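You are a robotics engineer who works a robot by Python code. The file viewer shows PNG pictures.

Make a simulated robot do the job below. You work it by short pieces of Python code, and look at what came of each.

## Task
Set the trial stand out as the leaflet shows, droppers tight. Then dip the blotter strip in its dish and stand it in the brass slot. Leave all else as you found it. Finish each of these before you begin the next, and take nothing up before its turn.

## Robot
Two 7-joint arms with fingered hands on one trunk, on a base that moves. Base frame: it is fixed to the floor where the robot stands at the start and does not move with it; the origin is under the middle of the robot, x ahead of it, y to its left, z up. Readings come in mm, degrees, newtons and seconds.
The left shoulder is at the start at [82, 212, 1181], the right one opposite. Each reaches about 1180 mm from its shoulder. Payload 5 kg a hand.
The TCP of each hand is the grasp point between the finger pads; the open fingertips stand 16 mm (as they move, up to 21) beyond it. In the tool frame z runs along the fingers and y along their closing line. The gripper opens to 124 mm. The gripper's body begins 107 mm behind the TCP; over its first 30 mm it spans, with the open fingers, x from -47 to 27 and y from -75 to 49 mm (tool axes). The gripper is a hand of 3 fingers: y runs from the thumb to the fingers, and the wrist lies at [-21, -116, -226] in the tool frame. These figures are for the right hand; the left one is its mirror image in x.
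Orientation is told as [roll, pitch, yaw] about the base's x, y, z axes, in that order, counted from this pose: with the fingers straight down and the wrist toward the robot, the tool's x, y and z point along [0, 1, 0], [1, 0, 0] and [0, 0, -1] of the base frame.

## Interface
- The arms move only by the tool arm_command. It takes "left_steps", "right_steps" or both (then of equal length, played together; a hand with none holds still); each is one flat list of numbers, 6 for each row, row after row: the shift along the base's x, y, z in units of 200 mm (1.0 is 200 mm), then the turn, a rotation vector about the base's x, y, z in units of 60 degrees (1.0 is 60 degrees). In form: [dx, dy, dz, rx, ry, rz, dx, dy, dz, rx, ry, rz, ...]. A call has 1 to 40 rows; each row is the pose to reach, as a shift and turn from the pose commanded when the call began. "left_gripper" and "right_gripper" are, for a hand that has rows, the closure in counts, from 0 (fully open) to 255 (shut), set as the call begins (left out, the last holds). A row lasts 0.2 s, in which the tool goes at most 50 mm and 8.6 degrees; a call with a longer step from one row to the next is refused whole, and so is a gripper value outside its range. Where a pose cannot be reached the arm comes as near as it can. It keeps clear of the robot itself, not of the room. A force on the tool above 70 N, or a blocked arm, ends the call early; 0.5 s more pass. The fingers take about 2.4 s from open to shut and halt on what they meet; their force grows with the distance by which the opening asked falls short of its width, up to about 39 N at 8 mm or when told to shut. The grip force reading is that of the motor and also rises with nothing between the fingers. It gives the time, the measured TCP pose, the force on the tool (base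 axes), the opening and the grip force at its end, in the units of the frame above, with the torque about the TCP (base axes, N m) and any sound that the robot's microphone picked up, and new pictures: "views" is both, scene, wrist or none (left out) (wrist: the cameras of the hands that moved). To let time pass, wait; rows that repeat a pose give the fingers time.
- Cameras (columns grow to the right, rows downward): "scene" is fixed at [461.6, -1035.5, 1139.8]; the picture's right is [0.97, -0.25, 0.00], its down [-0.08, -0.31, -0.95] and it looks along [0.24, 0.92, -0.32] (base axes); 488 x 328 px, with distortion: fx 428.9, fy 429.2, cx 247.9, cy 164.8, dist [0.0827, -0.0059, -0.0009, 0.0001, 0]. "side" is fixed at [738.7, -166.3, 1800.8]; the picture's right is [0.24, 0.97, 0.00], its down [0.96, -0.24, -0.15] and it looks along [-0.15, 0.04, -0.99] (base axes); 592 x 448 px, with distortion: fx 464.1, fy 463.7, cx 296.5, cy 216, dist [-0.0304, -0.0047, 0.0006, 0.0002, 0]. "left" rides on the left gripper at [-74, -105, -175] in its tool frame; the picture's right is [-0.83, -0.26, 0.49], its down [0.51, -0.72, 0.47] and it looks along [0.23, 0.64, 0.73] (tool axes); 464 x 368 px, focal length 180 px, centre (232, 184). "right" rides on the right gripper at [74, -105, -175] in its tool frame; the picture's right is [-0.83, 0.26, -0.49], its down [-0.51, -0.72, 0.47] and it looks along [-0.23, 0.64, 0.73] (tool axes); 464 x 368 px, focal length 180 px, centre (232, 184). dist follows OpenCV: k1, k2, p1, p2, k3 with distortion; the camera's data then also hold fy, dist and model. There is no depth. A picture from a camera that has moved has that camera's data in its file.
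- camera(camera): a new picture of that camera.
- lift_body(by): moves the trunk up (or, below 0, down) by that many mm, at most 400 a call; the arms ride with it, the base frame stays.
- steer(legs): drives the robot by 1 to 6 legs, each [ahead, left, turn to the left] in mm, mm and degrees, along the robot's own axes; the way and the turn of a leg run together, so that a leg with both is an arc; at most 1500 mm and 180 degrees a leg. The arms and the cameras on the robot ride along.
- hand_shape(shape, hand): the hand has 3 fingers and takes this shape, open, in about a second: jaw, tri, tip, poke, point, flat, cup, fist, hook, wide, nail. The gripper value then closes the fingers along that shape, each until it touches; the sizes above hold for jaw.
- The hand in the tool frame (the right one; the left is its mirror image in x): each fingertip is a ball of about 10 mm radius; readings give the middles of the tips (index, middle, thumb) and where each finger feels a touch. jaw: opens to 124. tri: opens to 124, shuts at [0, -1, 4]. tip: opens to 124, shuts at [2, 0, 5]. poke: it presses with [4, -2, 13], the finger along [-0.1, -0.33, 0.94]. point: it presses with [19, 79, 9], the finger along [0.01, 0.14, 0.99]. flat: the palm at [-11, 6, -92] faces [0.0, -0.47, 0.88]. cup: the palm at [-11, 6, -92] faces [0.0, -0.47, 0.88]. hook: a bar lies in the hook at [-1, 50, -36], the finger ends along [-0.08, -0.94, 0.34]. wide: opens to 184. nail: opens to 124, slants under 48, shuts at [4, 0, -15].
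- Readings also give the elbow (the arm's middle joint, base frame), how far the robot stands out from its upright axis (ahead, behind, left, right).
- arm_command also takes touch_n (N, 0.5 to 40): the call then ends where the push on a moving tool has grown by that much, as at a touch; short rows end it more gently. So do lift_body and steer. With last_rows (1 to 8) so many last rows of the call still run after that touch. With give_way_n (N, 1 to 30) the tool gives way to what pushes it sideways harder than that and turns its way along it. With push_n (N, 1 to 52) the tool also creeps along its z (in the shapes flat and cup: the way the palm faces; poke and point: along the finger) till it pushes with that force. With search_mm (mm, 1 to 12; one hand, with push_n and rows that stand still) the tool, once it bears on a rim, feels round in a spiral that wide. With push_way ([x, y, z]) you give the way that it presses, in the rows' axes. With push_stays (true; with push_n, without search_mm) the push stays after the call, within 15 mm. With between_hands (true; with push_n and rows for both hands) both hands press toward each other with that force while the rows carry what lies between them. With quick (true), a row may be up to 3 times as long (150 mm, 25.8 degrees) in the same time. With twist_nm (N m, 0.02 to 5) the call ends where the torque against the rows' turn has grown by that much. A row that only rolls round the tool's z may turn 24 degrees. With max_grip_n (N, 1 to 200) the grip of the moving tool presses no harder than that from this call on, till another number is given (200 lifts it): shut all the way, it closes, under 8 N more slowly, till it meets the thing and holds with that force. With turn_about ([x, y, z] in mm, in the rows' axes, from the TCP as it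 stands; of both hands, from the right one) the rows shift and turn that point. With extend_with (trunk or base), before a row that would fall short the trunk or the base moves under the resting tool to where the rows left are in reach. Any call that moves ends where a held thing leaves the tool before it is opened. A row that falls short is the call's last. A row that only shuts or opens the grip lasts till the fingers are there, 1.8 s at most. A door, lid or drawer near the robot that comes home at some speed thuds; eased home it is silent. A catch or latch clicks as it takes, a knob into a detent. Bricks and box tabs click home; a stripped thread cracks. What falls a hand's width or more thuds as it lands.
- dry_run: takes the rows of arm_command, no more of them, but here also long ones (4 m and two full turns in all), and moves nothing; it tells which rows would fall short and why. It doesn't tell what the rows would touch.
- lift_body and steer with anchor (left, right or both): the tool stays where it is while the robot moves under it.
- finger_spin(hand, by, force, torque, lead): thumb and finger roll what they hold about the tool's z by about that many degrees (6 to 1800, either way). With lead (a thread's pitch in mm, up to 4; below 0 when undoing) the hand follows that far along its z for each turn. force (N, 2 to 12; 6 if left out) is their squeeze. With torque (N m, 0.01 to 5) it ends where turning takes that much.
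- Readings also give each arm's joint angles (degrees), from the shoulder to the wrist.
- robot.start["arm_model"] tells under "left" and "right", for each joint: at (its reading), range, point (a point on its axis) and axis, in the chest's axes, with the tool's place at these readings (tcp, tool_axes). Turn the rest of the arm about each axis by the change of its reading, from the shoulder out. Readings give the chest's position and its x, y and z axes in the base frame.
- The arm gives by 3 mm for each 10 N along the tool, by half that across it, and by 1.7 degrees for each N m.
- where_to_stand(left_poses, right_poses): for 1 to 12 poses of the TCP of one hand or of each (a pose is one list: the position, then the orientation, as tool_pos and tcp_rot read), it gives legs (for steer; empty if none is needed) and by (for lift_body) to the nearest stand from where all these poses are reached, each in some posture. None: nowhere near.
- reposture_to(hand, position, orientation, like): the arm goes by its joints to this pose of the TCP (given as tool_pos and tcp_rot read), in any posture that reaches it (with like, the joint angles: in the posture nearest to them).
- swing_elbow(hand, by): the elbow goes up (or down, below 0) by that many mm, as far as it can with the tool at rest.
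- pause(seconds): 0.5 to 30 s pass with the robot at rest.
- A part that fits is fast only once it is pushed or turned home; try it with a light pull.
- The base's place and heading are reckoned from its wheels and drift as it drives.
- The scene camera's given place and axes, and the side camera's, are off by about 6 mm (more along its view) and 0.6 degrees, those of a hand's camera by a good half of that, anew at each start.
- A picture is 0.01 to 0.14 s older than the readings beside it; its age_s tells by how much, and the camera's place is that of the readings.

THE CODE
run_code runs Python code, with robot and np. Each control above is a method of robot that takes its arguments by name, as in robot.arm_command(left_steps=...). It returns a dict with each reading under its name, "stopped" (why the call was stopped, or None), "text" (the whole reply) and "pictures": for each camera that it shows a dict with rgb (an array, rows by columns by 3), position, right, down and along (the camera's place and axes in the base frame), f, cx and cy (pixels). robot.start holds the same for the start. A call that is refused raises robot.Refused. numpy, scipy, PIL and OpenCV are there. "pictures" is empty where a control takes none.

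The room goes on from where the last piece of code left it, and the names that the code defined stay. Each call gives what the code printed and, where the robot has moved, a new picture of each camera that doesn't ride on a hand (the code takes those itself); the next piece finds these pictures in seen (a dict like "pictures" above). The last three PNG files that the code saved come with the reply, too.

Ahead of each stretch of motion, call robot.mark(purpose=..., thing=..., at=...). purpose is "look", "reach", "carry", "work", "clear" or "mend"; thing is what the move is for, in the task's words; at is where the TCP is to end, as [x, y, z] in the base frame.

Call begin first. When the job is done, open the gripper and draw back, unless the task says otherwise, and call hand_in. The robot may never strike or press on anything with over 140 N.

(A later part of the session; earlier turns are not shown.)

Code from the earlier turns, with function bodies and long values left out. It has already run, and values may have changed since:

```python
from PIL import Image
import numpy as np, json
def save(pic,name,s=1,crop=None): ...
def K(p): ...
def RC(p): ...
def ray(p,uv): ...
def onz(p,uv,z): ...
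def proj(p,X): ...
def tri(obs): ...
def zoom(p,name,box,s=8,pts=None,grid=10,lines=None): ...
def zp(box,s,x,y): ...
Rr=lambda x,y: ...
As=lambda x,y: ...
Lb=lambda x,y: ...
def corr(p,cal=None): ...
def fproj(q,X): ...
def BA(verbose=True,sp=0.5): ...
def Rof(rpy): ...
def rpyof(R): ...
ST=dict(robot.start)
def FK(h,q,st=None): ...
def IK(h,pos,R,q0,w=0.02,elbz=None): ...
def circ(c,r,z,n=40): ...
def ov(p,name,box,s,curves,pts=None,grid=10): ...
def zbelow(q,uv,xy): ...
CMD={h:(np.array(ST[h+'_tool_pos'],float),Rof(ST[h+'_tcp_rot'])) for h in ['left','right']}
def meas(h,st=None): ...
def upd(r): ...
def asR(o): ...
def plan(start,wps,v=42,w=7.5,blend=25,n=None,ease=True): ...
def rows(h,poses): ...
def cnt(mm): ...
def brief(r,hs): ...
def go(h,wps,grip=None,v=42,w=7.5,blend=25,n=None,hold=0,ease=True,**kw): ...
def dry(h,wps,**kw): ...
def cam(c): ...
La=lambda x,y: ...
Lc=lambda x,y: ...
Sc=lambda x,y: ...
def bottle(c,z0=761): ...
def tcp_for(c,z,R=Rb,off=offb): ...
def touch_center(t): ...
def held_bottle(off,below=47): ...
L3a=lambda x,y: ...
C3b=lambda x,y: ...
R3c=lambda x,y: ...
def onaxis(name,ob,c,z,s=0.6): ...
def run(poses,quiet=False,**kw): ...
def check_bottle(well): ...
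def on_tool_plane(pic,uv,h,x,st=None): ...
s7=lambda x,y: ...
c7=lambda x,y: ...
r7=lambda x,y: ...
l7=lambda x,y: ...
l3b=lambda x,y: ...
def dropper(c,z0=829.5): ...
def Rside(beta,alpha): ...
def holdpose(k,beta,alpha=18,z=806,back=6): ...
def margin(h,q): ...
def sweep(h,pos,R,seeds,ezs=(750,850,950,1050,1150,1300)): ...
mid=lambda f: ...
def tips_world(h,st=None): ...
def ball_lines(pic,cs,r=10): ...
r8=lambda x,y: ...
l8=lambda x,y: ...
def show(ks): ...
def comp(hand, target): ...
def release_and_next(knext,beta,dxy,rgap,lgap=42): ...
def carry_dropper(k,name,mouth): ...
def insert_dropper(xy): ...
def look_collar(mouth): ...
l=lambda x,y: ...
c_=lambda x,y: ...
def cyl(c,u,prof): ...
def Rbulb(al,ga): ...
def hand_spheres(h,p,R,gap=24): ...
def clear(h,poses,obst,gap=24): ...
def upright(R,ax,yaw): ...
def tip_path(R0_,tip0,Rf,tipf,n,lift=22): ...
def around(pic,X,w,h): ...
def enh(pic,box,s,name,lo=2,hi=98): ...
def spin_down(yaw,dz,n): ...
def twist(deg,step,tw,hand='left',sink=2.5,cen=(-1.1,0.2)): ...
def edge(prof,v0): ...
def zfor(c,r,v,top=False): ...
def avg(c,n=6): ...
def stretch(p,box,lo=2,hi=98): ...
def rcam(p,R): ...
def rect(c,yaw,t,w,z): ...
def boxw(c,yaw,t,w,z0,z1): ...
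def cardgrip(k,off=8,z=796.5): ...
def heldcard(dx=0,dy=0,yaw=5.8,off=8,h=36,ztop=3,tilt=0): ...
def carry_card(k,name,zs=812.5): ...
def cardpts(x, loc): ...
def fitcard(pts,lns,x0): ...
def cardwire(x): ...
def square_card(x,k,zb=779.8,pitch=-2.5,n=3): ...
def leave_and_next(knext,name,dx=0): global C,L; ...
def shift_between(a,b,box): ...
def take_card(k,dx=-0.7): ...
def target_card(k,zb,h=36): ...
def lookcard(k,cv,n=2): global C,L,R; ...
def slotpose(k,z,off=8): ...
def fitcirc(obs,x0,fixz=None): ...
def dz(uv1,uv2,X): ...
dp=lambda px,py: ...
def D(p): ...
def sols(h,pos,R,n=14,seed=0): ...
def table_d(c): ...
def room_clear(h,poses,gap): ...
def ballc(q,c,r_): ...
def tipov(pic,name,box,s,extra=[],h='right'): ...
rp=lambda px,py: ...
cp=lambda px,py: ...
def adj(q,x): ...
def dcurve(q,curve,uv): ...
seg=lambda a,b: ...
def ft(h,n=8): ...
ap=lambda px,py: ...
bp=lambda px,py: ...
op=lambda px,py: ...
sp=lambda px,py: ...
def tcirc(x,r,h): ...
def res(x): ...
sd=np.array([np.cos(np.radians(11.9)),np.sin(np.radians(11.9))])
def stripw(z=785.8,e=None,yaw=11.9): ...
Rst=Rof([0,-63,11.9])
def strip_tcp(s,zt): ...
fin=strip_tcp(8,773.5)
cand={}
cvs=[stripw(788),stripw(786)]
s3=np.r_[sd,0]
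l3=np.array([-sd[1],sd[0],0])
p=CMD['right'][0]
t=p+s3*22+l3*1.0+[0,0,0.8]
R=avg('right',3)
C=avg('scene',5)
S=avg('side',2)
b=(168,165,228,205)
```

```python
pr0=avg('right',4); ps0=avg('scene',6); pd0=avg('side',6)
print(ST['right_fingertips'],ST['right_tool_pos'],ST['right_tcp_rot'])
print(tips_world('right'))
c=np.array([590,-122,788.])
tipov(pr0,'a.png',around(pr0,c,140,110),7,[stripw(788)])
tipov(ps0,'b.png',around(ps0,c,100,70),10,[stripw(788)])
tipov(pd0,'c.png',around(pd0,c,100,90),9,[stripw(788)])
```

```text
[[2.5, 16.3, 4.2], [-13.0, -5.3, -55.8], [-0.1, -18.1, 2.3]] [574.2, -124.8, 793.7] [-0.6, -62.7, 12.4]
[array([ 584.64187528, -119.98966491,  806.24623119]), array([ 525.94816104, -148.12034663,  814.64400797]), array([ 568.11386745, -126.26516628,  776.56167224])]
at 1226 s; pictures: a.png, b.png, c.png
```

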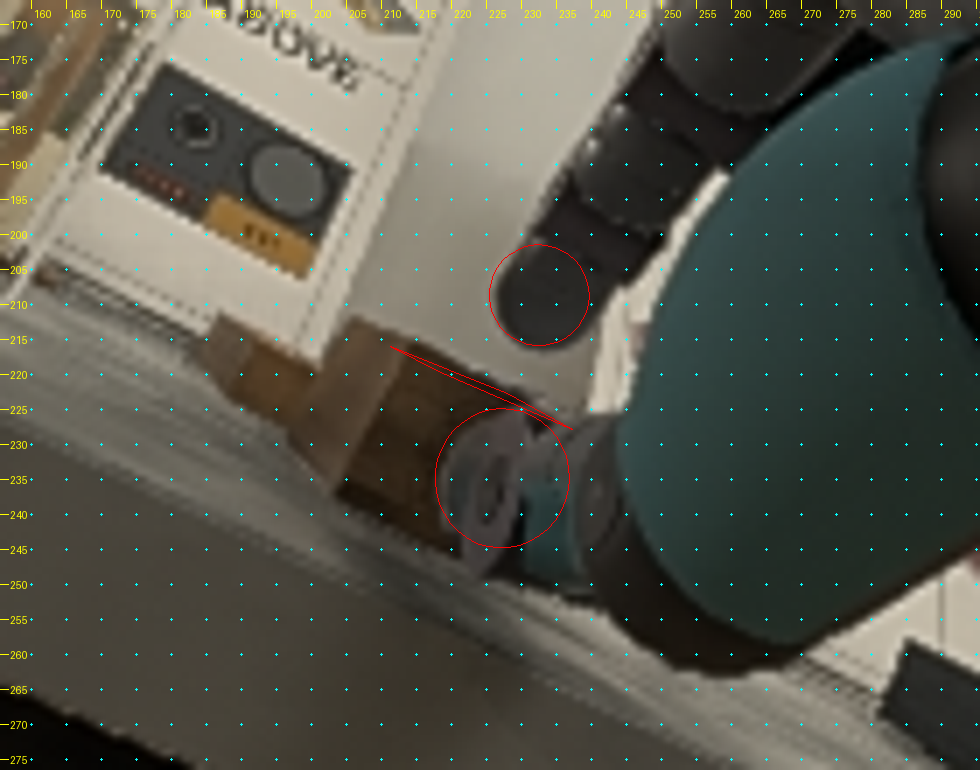

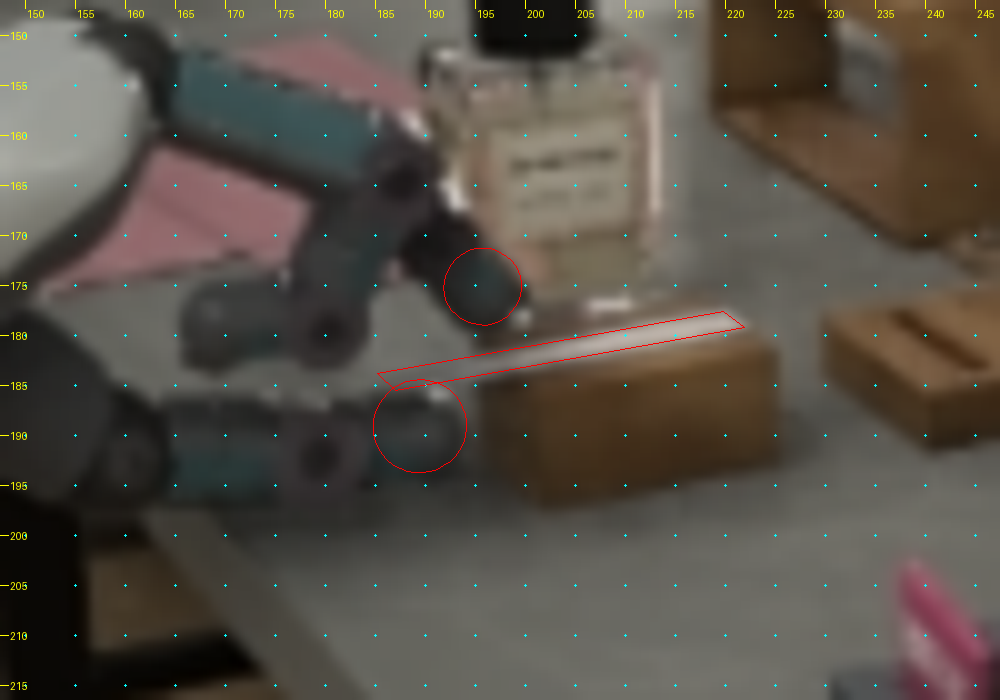

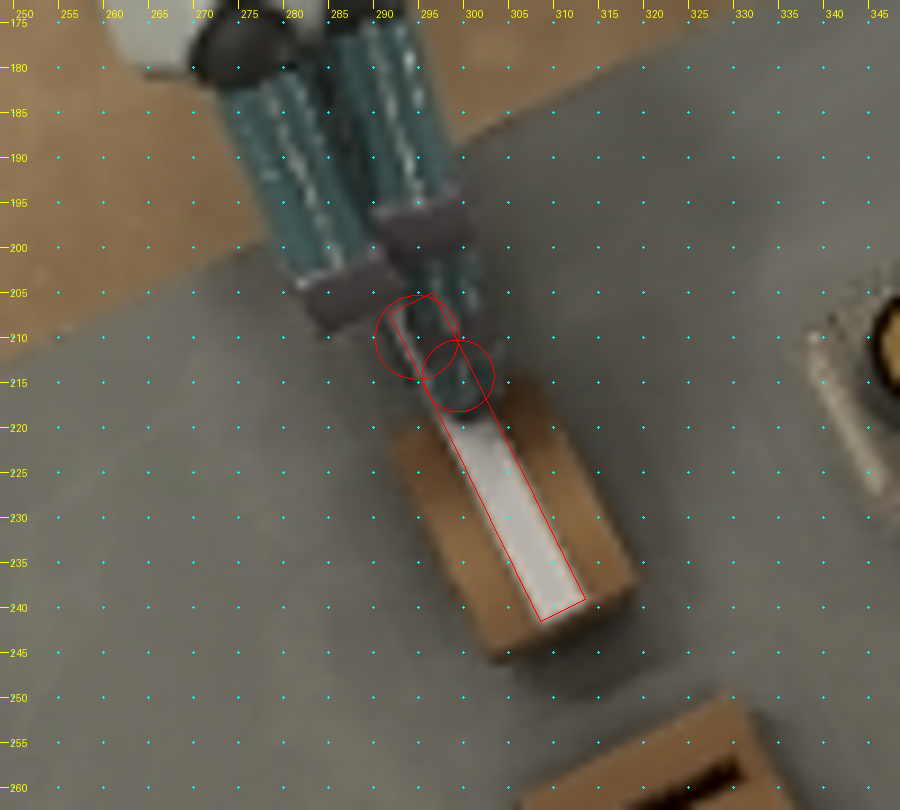

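```python
robot.mark(purpose='reach',thing='blotter strip',at=[574,-125,795])
r=run({'right':[CMD['right']]*3},right_gripper=255,max_grip_n=6)
pr1=avg('right',4); ps1=avg('scene',6); pd1=avg('side',6)
print(tips_world('right'))
tipov(pr1,'a.png',around(pr1,c,140,110),7,[stripw(788)])
tipov(ps1,'b.png',around(ps1,c,100,70),10,[stripw(788)])
tipov(pd1,'c.png',around(pd1,c,100,90),9,[stripw(788)])
```

```text
t 1228.9 stopped: None
  right [573.9, -124.8, 793.9] [-0.6, -62.7, 12.4] F [-0.3, 0.6, 1.1] T [0.04, 0.0, -0.04] gap 0.0 gf 6.8 
    tips [[2.9, 8.4, 6.0], [-11.4, -4.8, -60.1], [0.0, -9.7, 3.7]] q [89.8, 54.4, -120.9, 128.7, -67.4, -86.6, 116.7] el [330.0, -583.9, 1013.3]
  | left_mean force: [0.05, -0.02, 0.17]
  | right_mean force: [-0.14, 0.15, 0.56]
  | right joints allow a turn about the tool's z of: [200.0, -260.0]
[array([ 582.28697378, -120.05123222,  798.59870997]), array([ 521.8017376 , -147.28180747,  817.25271693]), array([ 572.77421094, -125.08719181,  783.58350254])]
at 1241 s; pictures: scene, side, a.png, b.png, c.png
```

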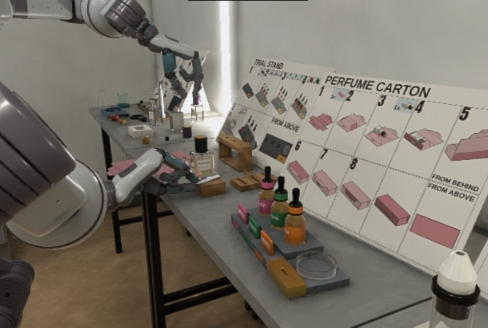

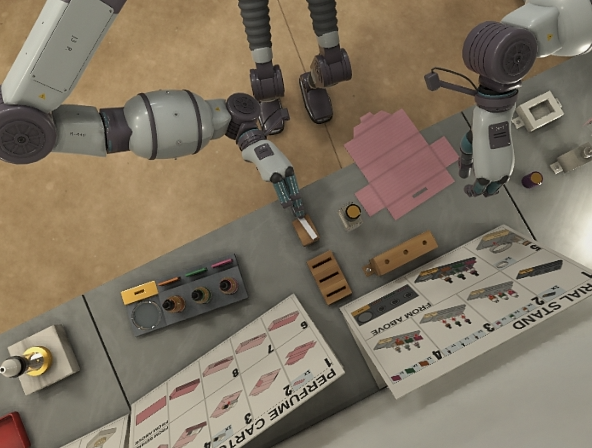

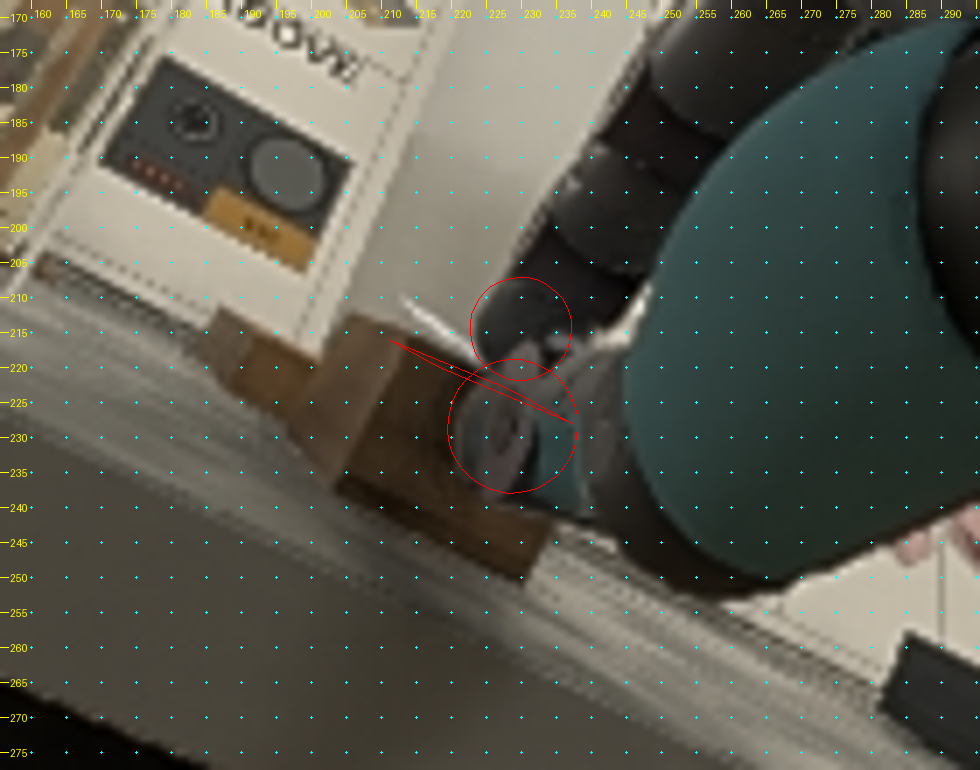

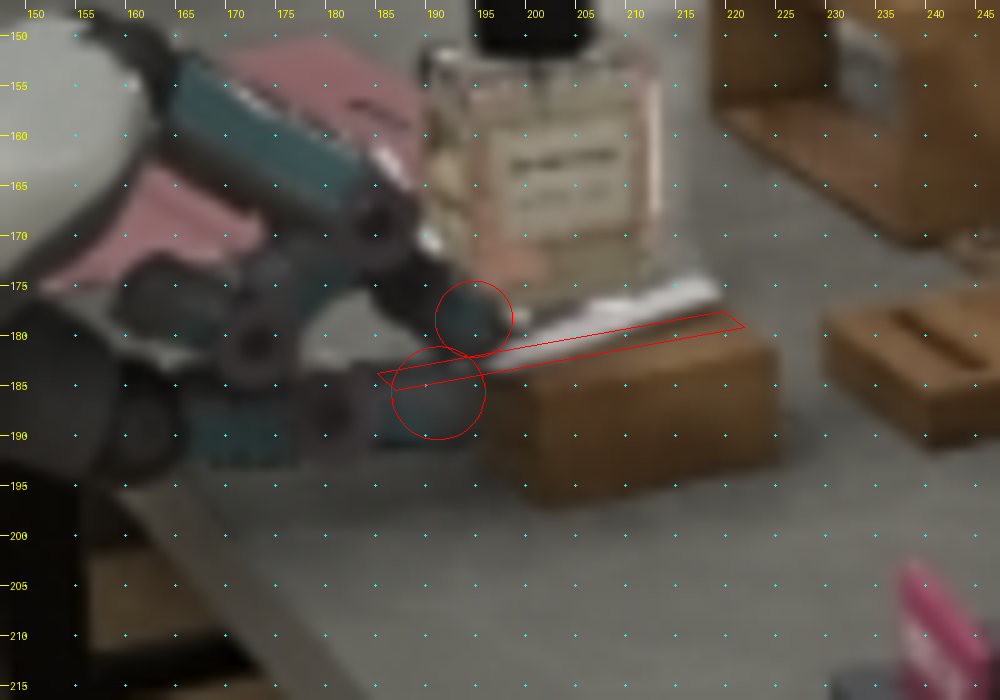

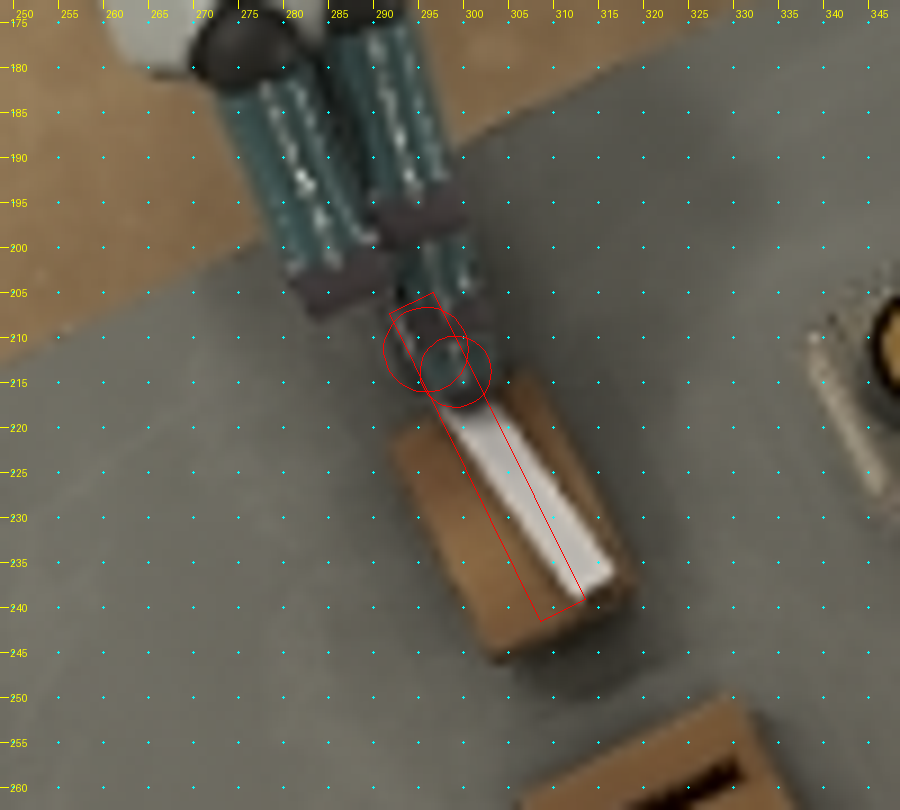

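```python
print(r['text'])
for k in r: 
    if 'touch' in k: print(k,r[k])
zoom(stretch(ps1,(180,165,230,200),1,99.5),'a.png',(180,165,230,200),20,grid=5)
zoom(stretch(pd1,(285,200,325,250),1,99.5),'b.png',(285,200,325,250),18,grid=5)
zoom(stretch(pr1,(200,195,250,245),1,99.5),'c.png',(200,195,250,245),18,grid=5)
```

```text
clock: 1228.9
left_tool_pos: [619.6, 199.4, 947.2]
left_tcp_rot: [0.2, -9.8, -0.2]
left_wrist_force: [-0.2, -0.2, -0.2]
left_mean force: [0.05, -0.02, 0.17]
left_torque: [-0.03, -0.01, 0.03]
left_finger_gap: 12.6
left_finger_force: 0.0
left_shape: tip
left_fingertips: [[-1.5, 15.4, 6.0], [13.2, -4.1, -57.0], [-0.5, -16.9, 2.8]]
left_joint angles: [121.4, 65.7, -96.8, 139.5, 39.0, -75.6, 81.7]
left_elbow: [308.5, 633.6, 1183.5]
right_tool_pos: [573.9, -124.8, 793.9]
right_tcp_rot: [-0.6, -62.7, 12.4]
right_wrist_force: [-0.3, 0.6, 1.1]
right_mean force: [-0.14, 0.15, 0.56]
right_torque: [0.04, 0.0, -0.04]
right_finger_gap: 0.0
right_finger_force: 6.8
right_shape: tip
right_fingertips: [[2.9, 8.4, 6.0], [-11.4, -4.8, -60.1], [0.0, -9.7, 3.7]]
right_joint angles: [89.8, 54.4, -120.9, 128.7, -67.4, -86.6, 116.7]
right_elbow: [330.0, -583.9, 1013.3]
right joints allow a turn about the tool's z of: [200.0, -260.0]
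trunk travel left (down, up): [-381.0, 182.0]
robot x, y, heading: [-0.6, 0.0, -0.0]
stands out: [667.0, 277.0, 709.0, 671.0]
chest position: [64.3, -0.4, 1196.7]
chest axes: [[0.8583, 0.0, -0.5131], [0.0, 1.0, 0.0], [0.5131, 0.0, 0.8583]]
at 1241 s; pictures: a.png, b.png, c.png
```

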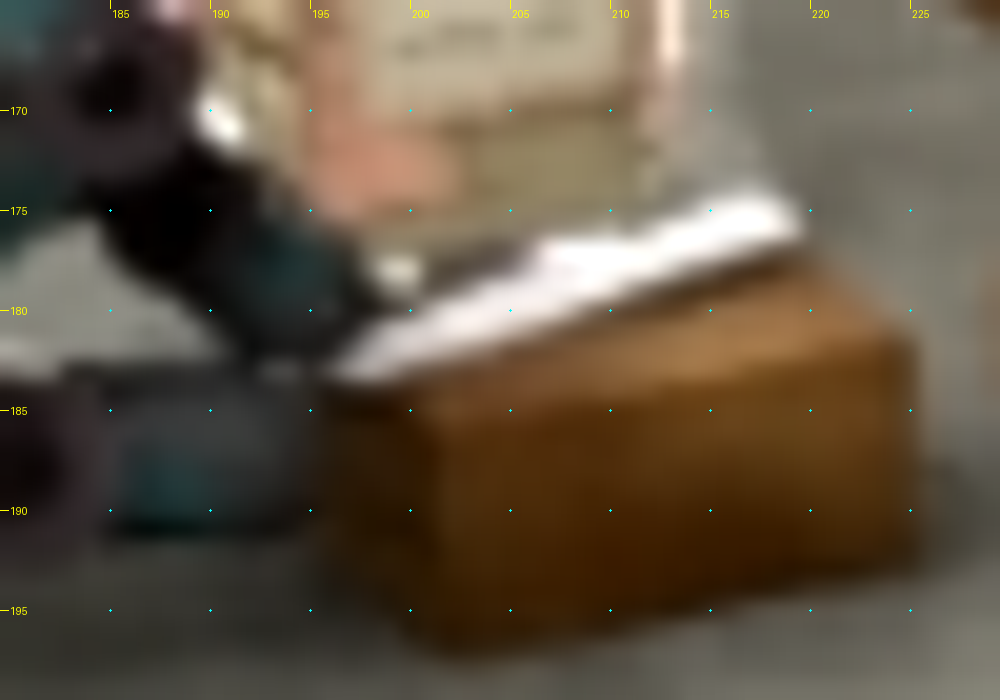

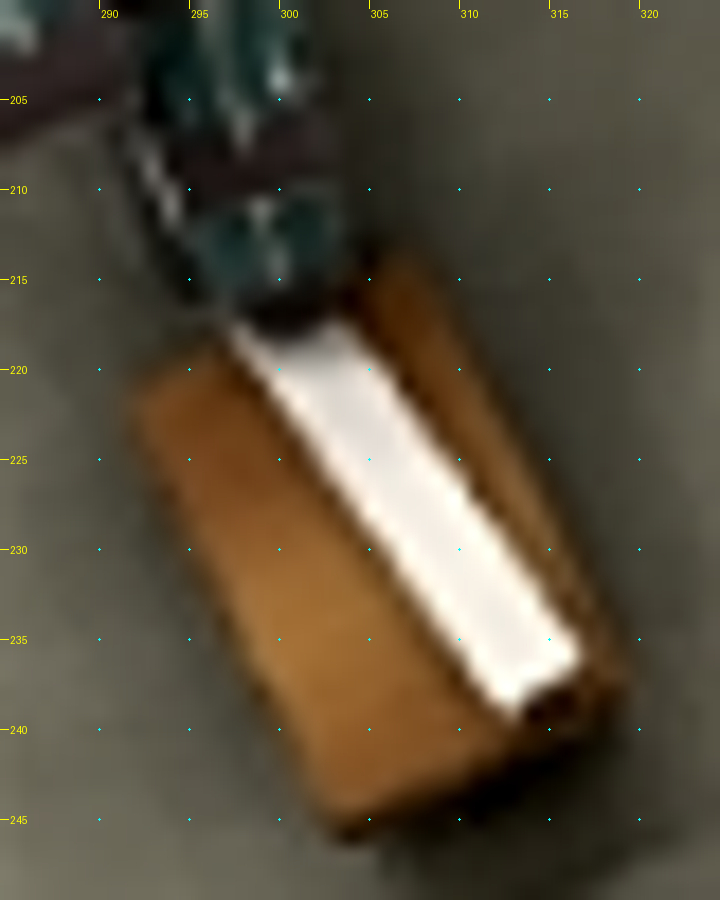

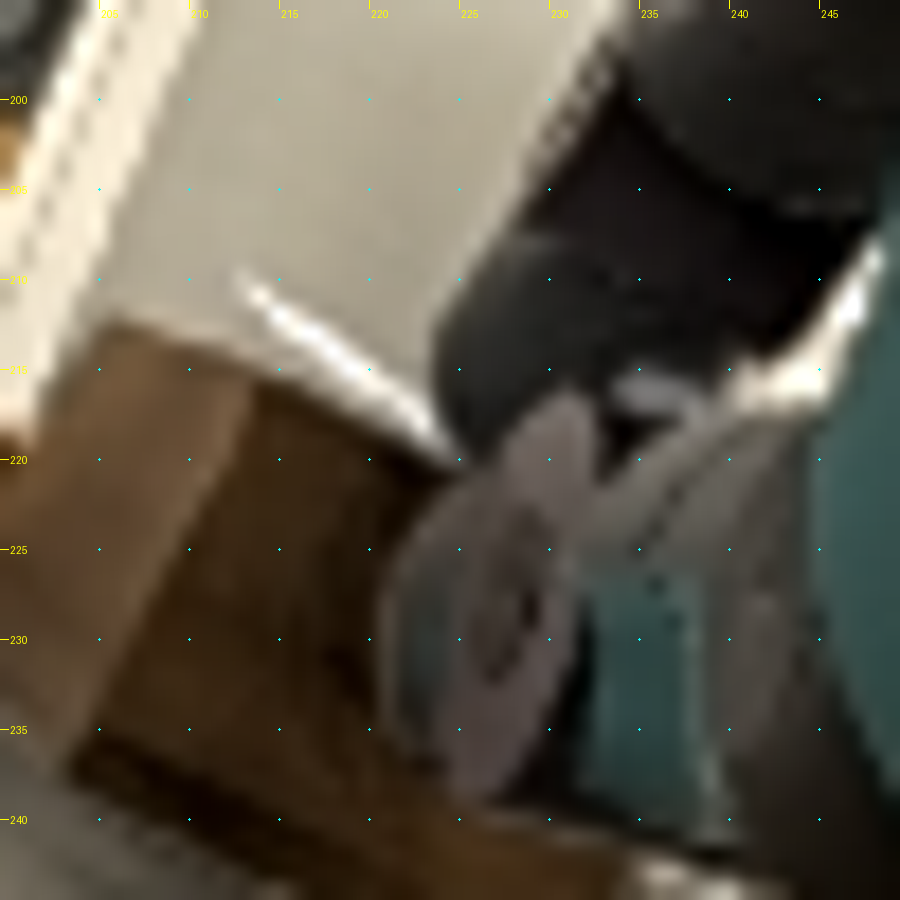

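```python
print({k:v for k,v in ST.items() if k not in r})
qs,qd,qr=corr(ps1),corr(pd1),corr(pr1)
F,e=tri([(qs,(218.3,175.3)),(qd,(314.9,237.5))]); print('far',F.round(1),e, proj(qr,F))
F0,e=tri([(corr(ps0),(220.6,178.5)),(corr(pd0),(311,240.2))]); print('far before',F0.round(1),e)
# line through two planes
def plane(p,a,b):
    o,d1=ray(p,a); _,d2=ray(p,b); n=np.cross(d1,d2); return o,n/np.linalg.norm(n)
o1,n1=plane(qs,(218.3,175.3),(199,181.7)); o2,n2=plane(qd,(314.9,237.5),(301.2,219.5))
dline=np.cross(n1,n2); dline/=np.linalg.norm(dline); dline*=np.sign(dline[0]); print(dline, np.degrees(np.arctan2(dline[1],dline[0])), np.degrees(np.arcsin(dline[2])))
N=F-85*dline; print('near end',N.round(1))
for t in tips_world('right'):
    t=t+np.array([0,0,-3]); d_=t-N; l_=np.cross([0,0,1],dline); l_/=np.linalg.norm(l_); u_=np.cross(dline,l_); print(round(d_@dline,1),round(d_@l_,1),round(d_@u_,1))
```

```text
{'arm_model': {'left': {'at': [73.47, 8.59, -34.41, 110.6, 10.7, -109.86, 37.74], 'range': [[-66.0, 170.0], [-23.0, 147.0], [-147.0, 147.0], [2.0, 144.0], [-164.0, 164.0], [-115.0, 115.0], [-172.0, 172.0]], 'point': [[20.0, 127.9, 0.0], [20.0, 211.7, 0.0], [156.0, 233.2, -40.4], [484.8, 263.1, -107.0], [515.3, 179.7, 8.7], [503.8, 6.9, 254.0], [554.9, 6.9, 233.5]], 'axis': [[0.0, -1.0, 0.0], [0.2844, 0.0, 0.9587], [-0.9479, -0.1494, 0.2813], [-0.0426, -0.8158, -0.5768], [0.0381, 0.5755, -0.8169], [-0.2273, -0.7911, -0.568], [-0.9282, -0.0005, 0.3722]], 'slides': [False, False, False, False, False, False, False], 'tcp': [719.6, -14.3, 120.9], 'tool_axes': [[-0.0006, 1.0, -0.0002], [0.8558, 0.0007, 0.5173], [0.5173, 0.0002, -0.8558]]}, 'right': {'at': [41.05, 138.12, -49.55, 134.82, 32.82, -3.97, 86.18], 'range': [[-66.0, 170.0], [-23.0, 147.0], [-147.0, 147.0], [2.0, 144.0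], [-164.0, 164.0], [-115.0, 115.0], [-172.0, 172.0]], 'point': [[20.0, -128.0, 0.0], [20.0, -211.7, 0.0], [-50.2, -307.6, 80.6], [-184.4, -551.5, 270.2], [-44.8, -573.1, 233.9], [234.0, -552.5, 124.2], [285.1, -552.5, 103.9]], 'axis': [[0.0, -1.0, 0.0], [-0.7542, 0.0, -0.6567], [-0.4889, -0.6676, 0.5615], [0.2894, 0.4831, 0.8264], [0.9283, 0.0687, -0.3653], [0.3696, -0.0672, 0.9267], [0.9288, -0.0003, -0.3705]], 'slides': [False, False, False, False, False, False, False], 'tcp': [450.0, -531.2, -8.5], 'tool_axes': [[0.0005, 1.0, 0.0004], [0.8549, -0.0006, 0.5188], [0.5188, 0.0, -0.8549]]}}, "left joints allow a turn about the tool's z of": [250.0, -90.0], 'left_touch': [[-3.0, 2.8, 4.7], None, [-1.7, -1.8, 4.1]], 'stopped in row 8 (left hand)': "the force on the tool changed by as much as was asked; the commanded pose now lies on the row's line, as far along as the tool got", 'stopped in row 7 (left hand)': "the force on the tool changed by as much as was asked; the commanded pose now lies on the row's line, as far along as the tool got", 'right_touch': [[-1.2, 29.0, 4.4], None, [0.9, -32.0, 4.6]], 'stopped in row 6 (left hand)': 'the held thing left the tool; the commanded pose is now the measured one', 'fingers rolled': 900.0, 'strokes': 25, 'stopped in row 12 (left hand)': 'the torque grew by the amount asked; the commanded pose is now the measured one', 'stopped in row 3 (left hand)': "the force on the tool changed by as much as was asked; the commanded pose now lies on the row's line, as far along as the tool got", 'left_still pressing with': 3, 'heard': 'click', 'right hand out of reach, approached as far as the arm can': 'row 6 (row 6: joint 1, 7 at its end (1 is at the shoulder); short by 8.0 mm and 1.0 degrees)', 'stopped in row 9 (right hand)': "the force on the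 tool changed by as much as was asked; the commanded pose now lies on the row's line, as far along as the tool got", 'stopped in row 4 (right hand)': "the force on the tool changed by as much as was asked; the commanded pose now lies on the row's line, as far along as the tool got", 'stopped in row 14 (left hand)': 'the torque grew by the amount asked; the commanded pose is now the measured one', 'stopped in row 5 (left hand)': "the force on the tool changed by as much as was asked; the commanded pose now lies on the row's line, as far along as the tool got", 'stopped in row 9 (left hand)': "the force on the tool changed by as much as was asked; the commanded pose now lies on the row's line, as far along as the tool got", 'stopped in row 11 (left hand)': 'the torque grew by the amount asked; the commanded pose is now the measured one', 'stopped in row 10 (left hand)': "the force on the tool changed by as much as was asked; the commanded pose now lies on the row's line, as far along as the tool got", 'stopped in row 4 (left hand)': "the force on the tool changed by as much as was asked; the commanded pose now lies on the row's line, as far along as the tool got", 'stopped in row 3 (right hand)': "the force on the tool changed by as much as was asked; the commanded pose now lies on the row's line, as far along as the tool got", 'stopped in row 6 (right hand)': "the force on the tool changed by as much as was asked; the commanded pose now lies on the row's line, as far along as the tool got"}
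far [640.5 -99.  792.8] [0.3, 0.3] [[210.8030066  212.08350511]]
far before [ 643.9 -108.5  787.8] [0.2, 0.2]
[0.92198453 0.38174286 0.06493776] 22.491744089272082 3.7232794266176192
near end [ 562.1 -131.4  787.3]
23.4 2.8 6.8
-41.5 0.8 29.7
11.8 1.8 -7.5
at 1241 s; pictures: none, as the robot has not moved
```

```python
pr1=avg('right',10); ps1=avg('scene',16); pl1=avg('left',8)
def gam(p,g=0.55):
    q=dict(p); q['rgb']=255*(np.asarray(p['rgb']).astype(float)/255)**g; return q
zoom(gam(pr1),'a.png',(205,200,255,245),20,grid=5)
im1=Image.fromarray(gam(ps0)['rgb'].astype(np.uint8)).crop((175,168,225,196)).resize((1000,560),Image.BICUBIC)
im2=Image.fromarray(gam(ps1)['rgb'].astype(np.uint8)).crop((175,168,225,196)).resize((1000,560),Image.BICUBIC)
im=Image.new('RGB',(1000,1120)); im.paste(im1,(0,0)); im.paste(im2,(0,560)); im.save('b.png')
print(proj(pl1,[575,-125,788]))
zoom(pl1,'c.png',(0,0,464,368),2,grid=0)
print(proj(qr,N),proj(qs,N),proj(qd,N))
```

```text
[[553.40464472 181.86495344]]
[[236.7084206  228.42741367]] [[186.88999192 185.77543602]] [[291.93149115 207.18038513]]
at 1270 s; pictures: a.png, b.png, c.png
```

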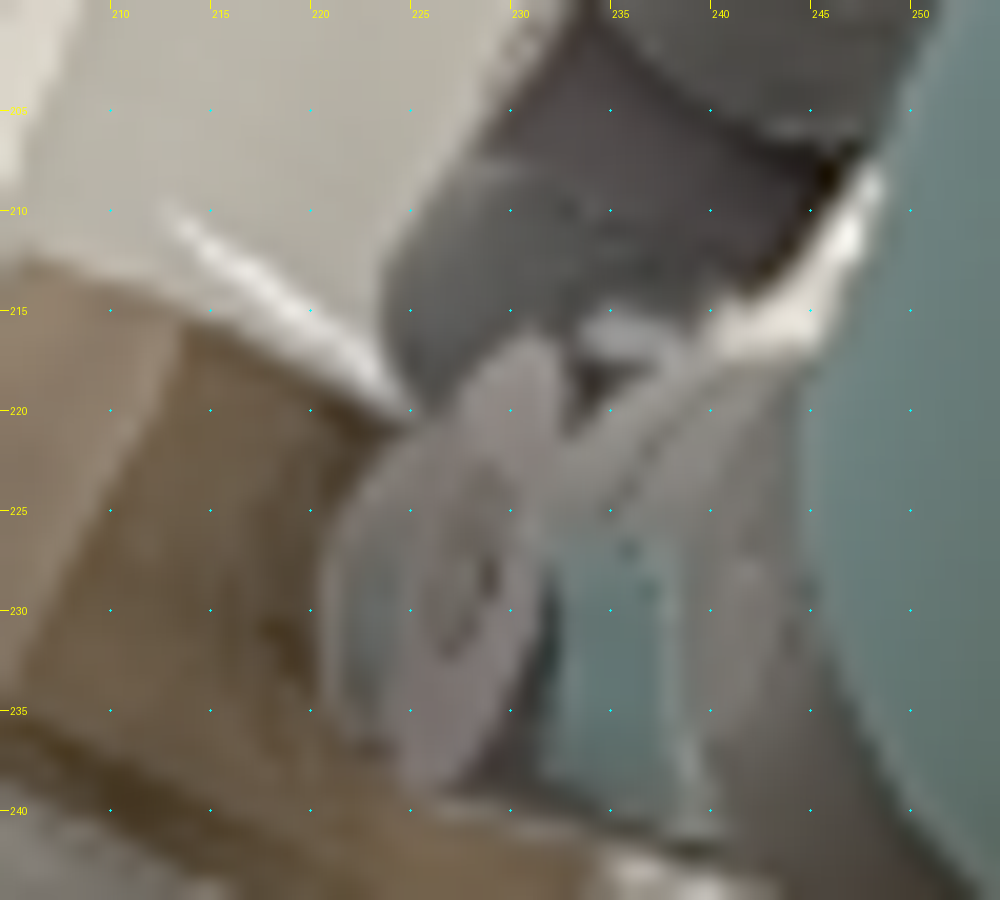

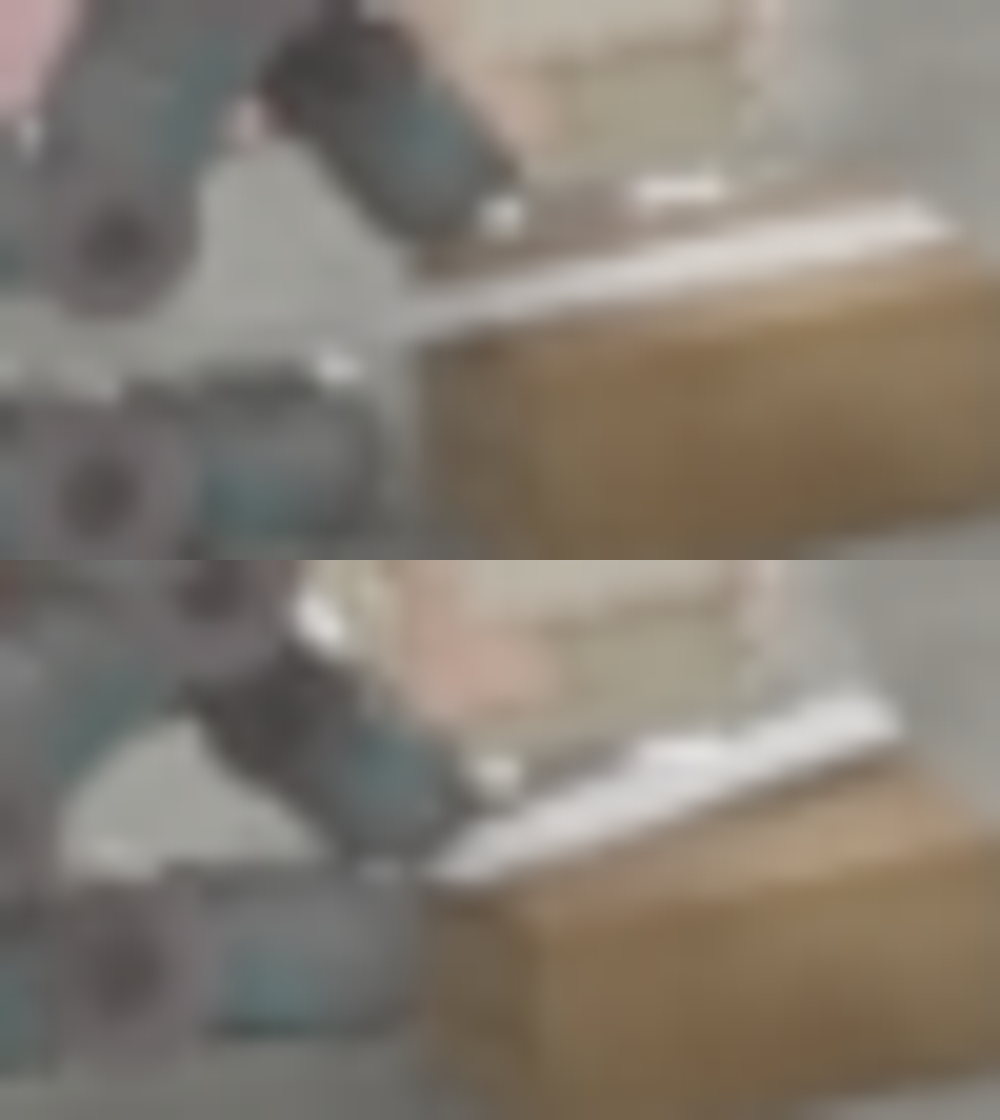

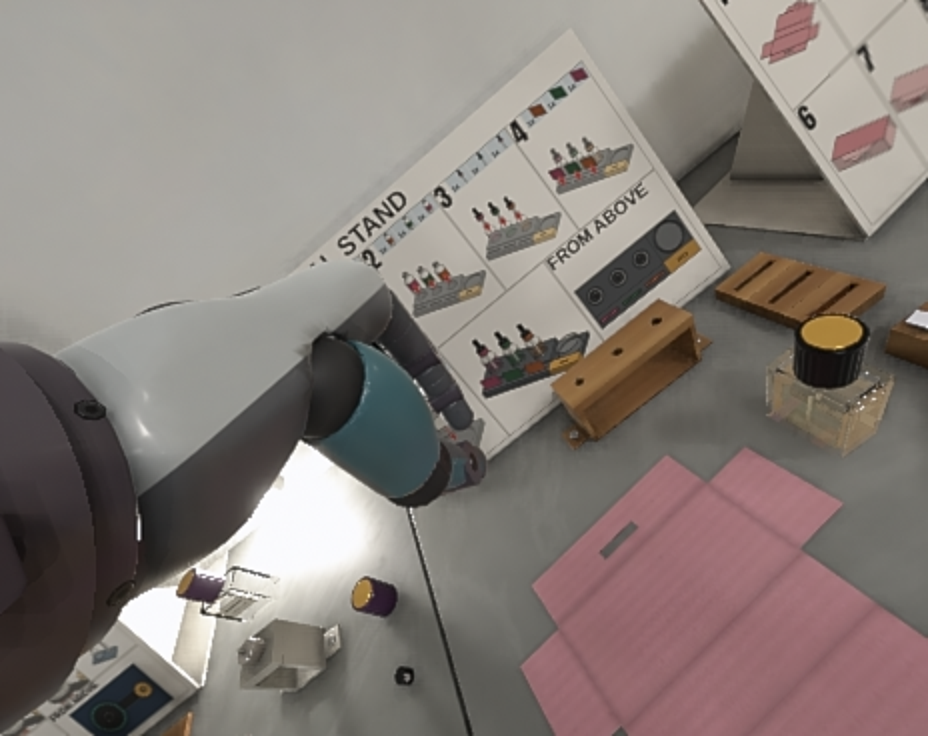

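```python
p_,R_=meas('right')
for z in (4,0,-5,-10,-15):
    print(z,[(proj(qr,p_+R_@np.array([x,0,z]))[0]+[2.5,1.5]).round(1) for x in(-6,0,6)])
pl=dict(pl1); pl['rgb']=np.asarray(pl1['rgb'])[:,::-1]
zoom(gam(pl),'a.png',(205,200,255,245),20,grid=5)
zoom(gam(pr0),'b.png',(205,200,255,245),20,grid=5)
pd1=avg('side',16)
im1=Image.fromarray(gam(pd0)['rgb'].astype(np.uint8)).crop((283,195,313,230)).resize((600,700),Image.BICUBIC)
im2=Image.fromarray(gam(pd1)['rgb'].astype(np.uint8)).crop((283,195,313,230)).resize((600,700),Image.BICUBIC)
im=Image.new('RGB',(1200,700)); im.paste(im1,(0,0)); im.paste(im2,(600,0)); im.save('c.png')
```

```text
4 [array([237.6, 224.8]), array([233.4, 222.5]), array([229.1, 220.1])]
0 [array([239.4, 223.8]), array([235.1, 221.4]), array([230.7, 219. ])]
-5 [array([241.6, 222.4]), array([237.3, 220. ]), array([232.8, 217.5])]
-10 [array([244., 221.]), array([239.5, 218.5]), array([235., 216.])]
-15 [array([246.4, 219.5]), array([241.9, 216.9]), array([237.3, 214.4])]
at 1285 s; pictures: a.png, b.png, c.png
```

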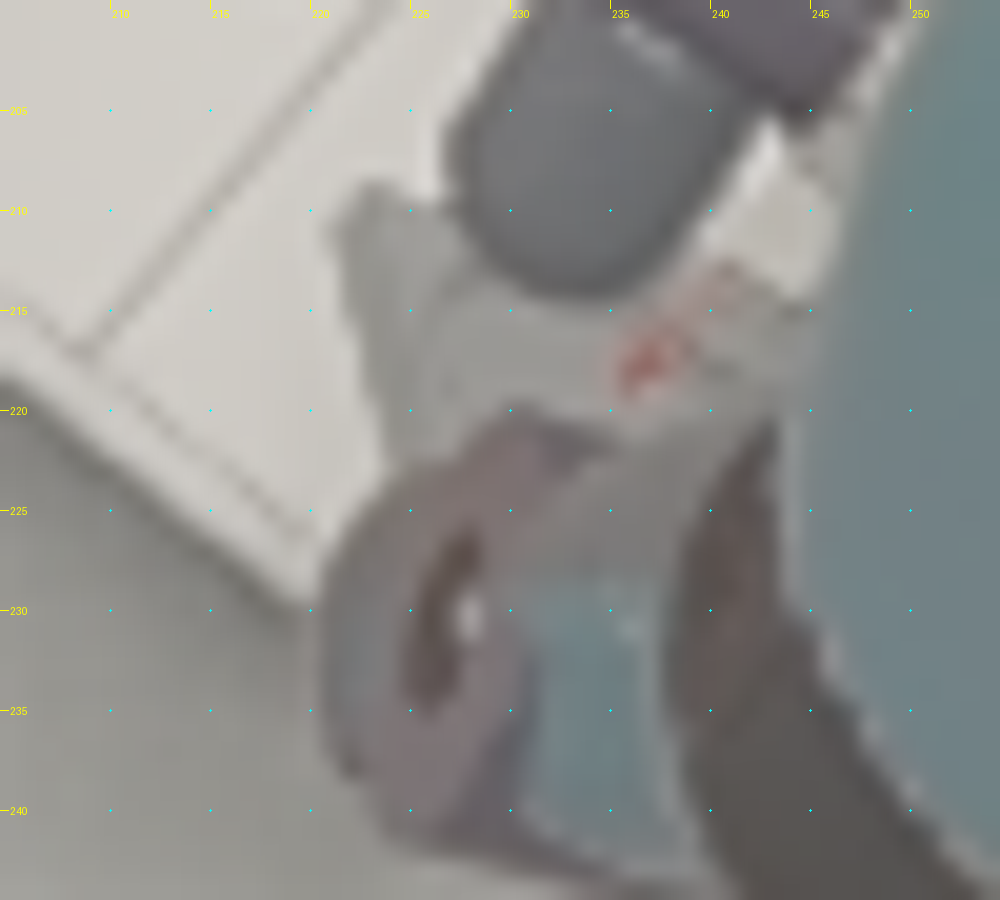

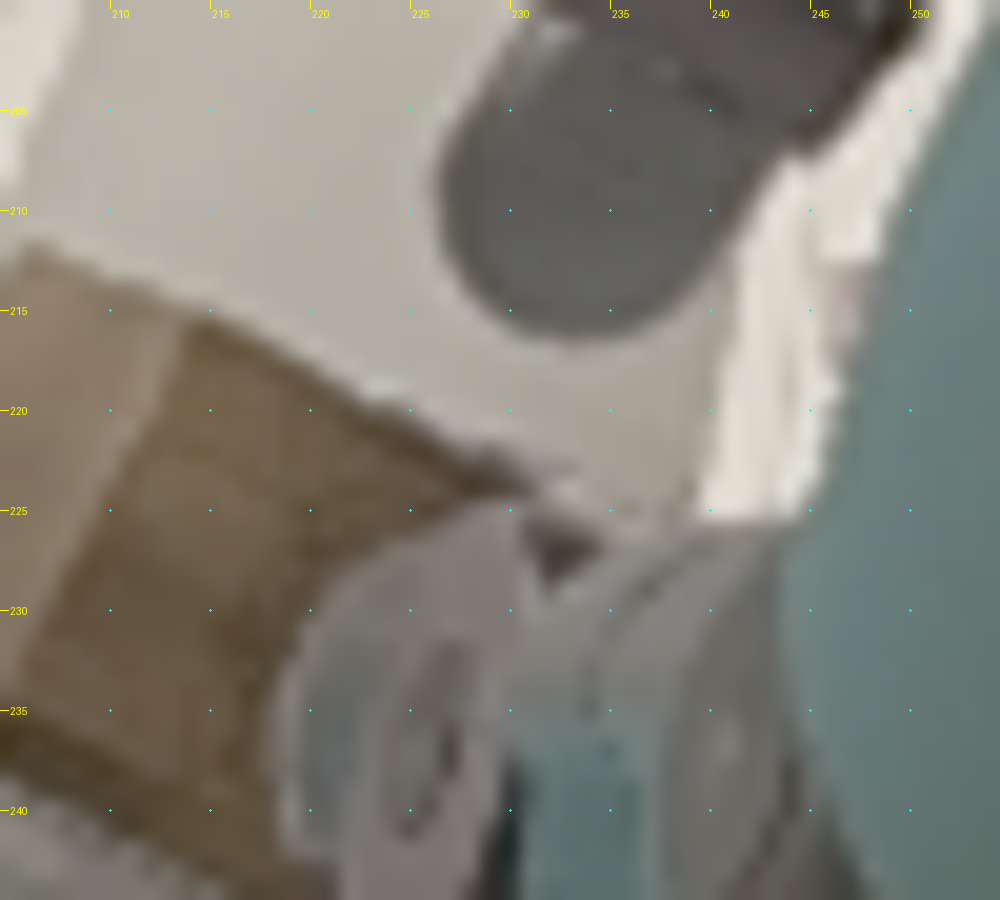

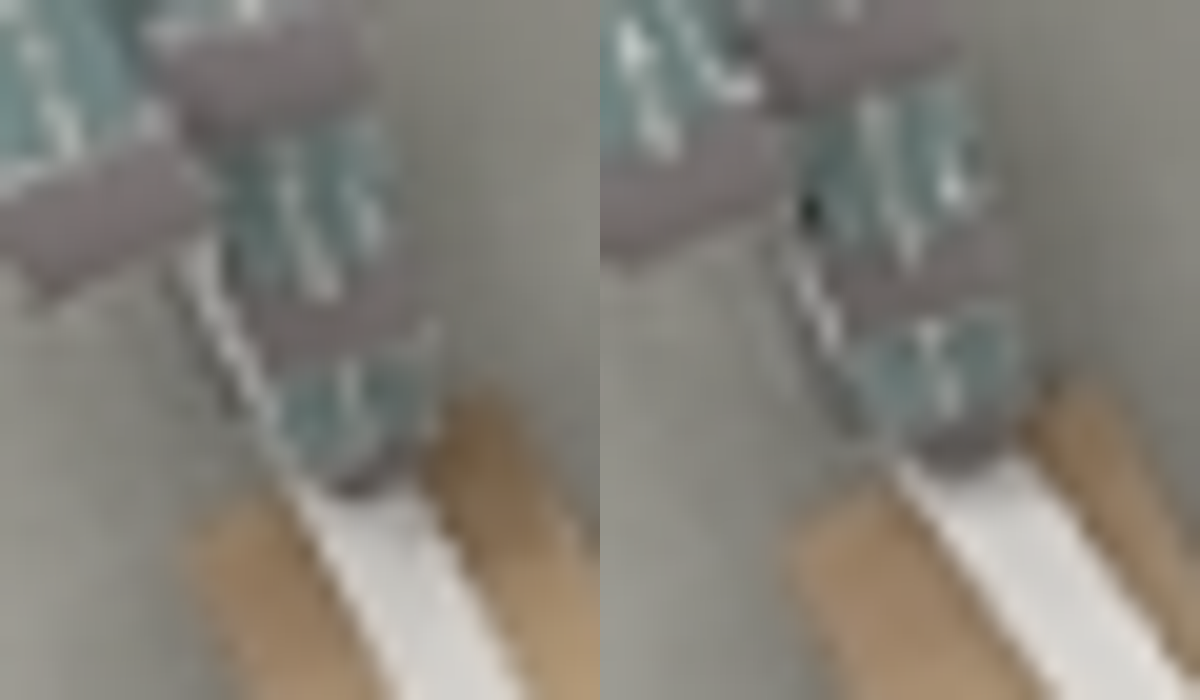

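```python
robot.mark(purpose='carry',thing='blotter strip',at=[574,-125,803])
p0,Rc=CMD['right']
r=run({'right':[(p0+np.array([0,0,z]),Rc) for z in (1,2.5,4.5,6.5,8)]})
pr2=avg('right',4); ps2=avg('scene',8); pd2=avg('side',8)
tipov(gam(pr2,.7),'a.png',around(pr2,c,100,80),10,[stripw(788)])
tipov(gam(ps2,.7),'b.png',around(ps2,c,100,70),10,[stripw(788)])
tipov(gam(pd2,.7),'c.png',around(pd2,c,100,90),9,[stripw(788)])
```

```text
t 1287.6 stopped: None
  right [574.0, -123.9, 801.8] [-0.7, -62.7, 12.5] F [-0.5, -0.3, 0.4] T [0.01, -0.04, -0.04] gap 0.0 gf 5.9 
    tips [[3.2, 7.2, 4.7], [-13.1, -2.9, -71.0], [0.0, -9.7, 3.7]] q [90.1, 54.9, -120.5, 129.7, -66.9, -86.2, 116.0] el [330.6, -584.8, 1016.4]
  | right joints allow a turn about the tool's z of: [200.0, -260.0]
at 1303 s; pictures: scene, side, a.png, b.png, c.png
```

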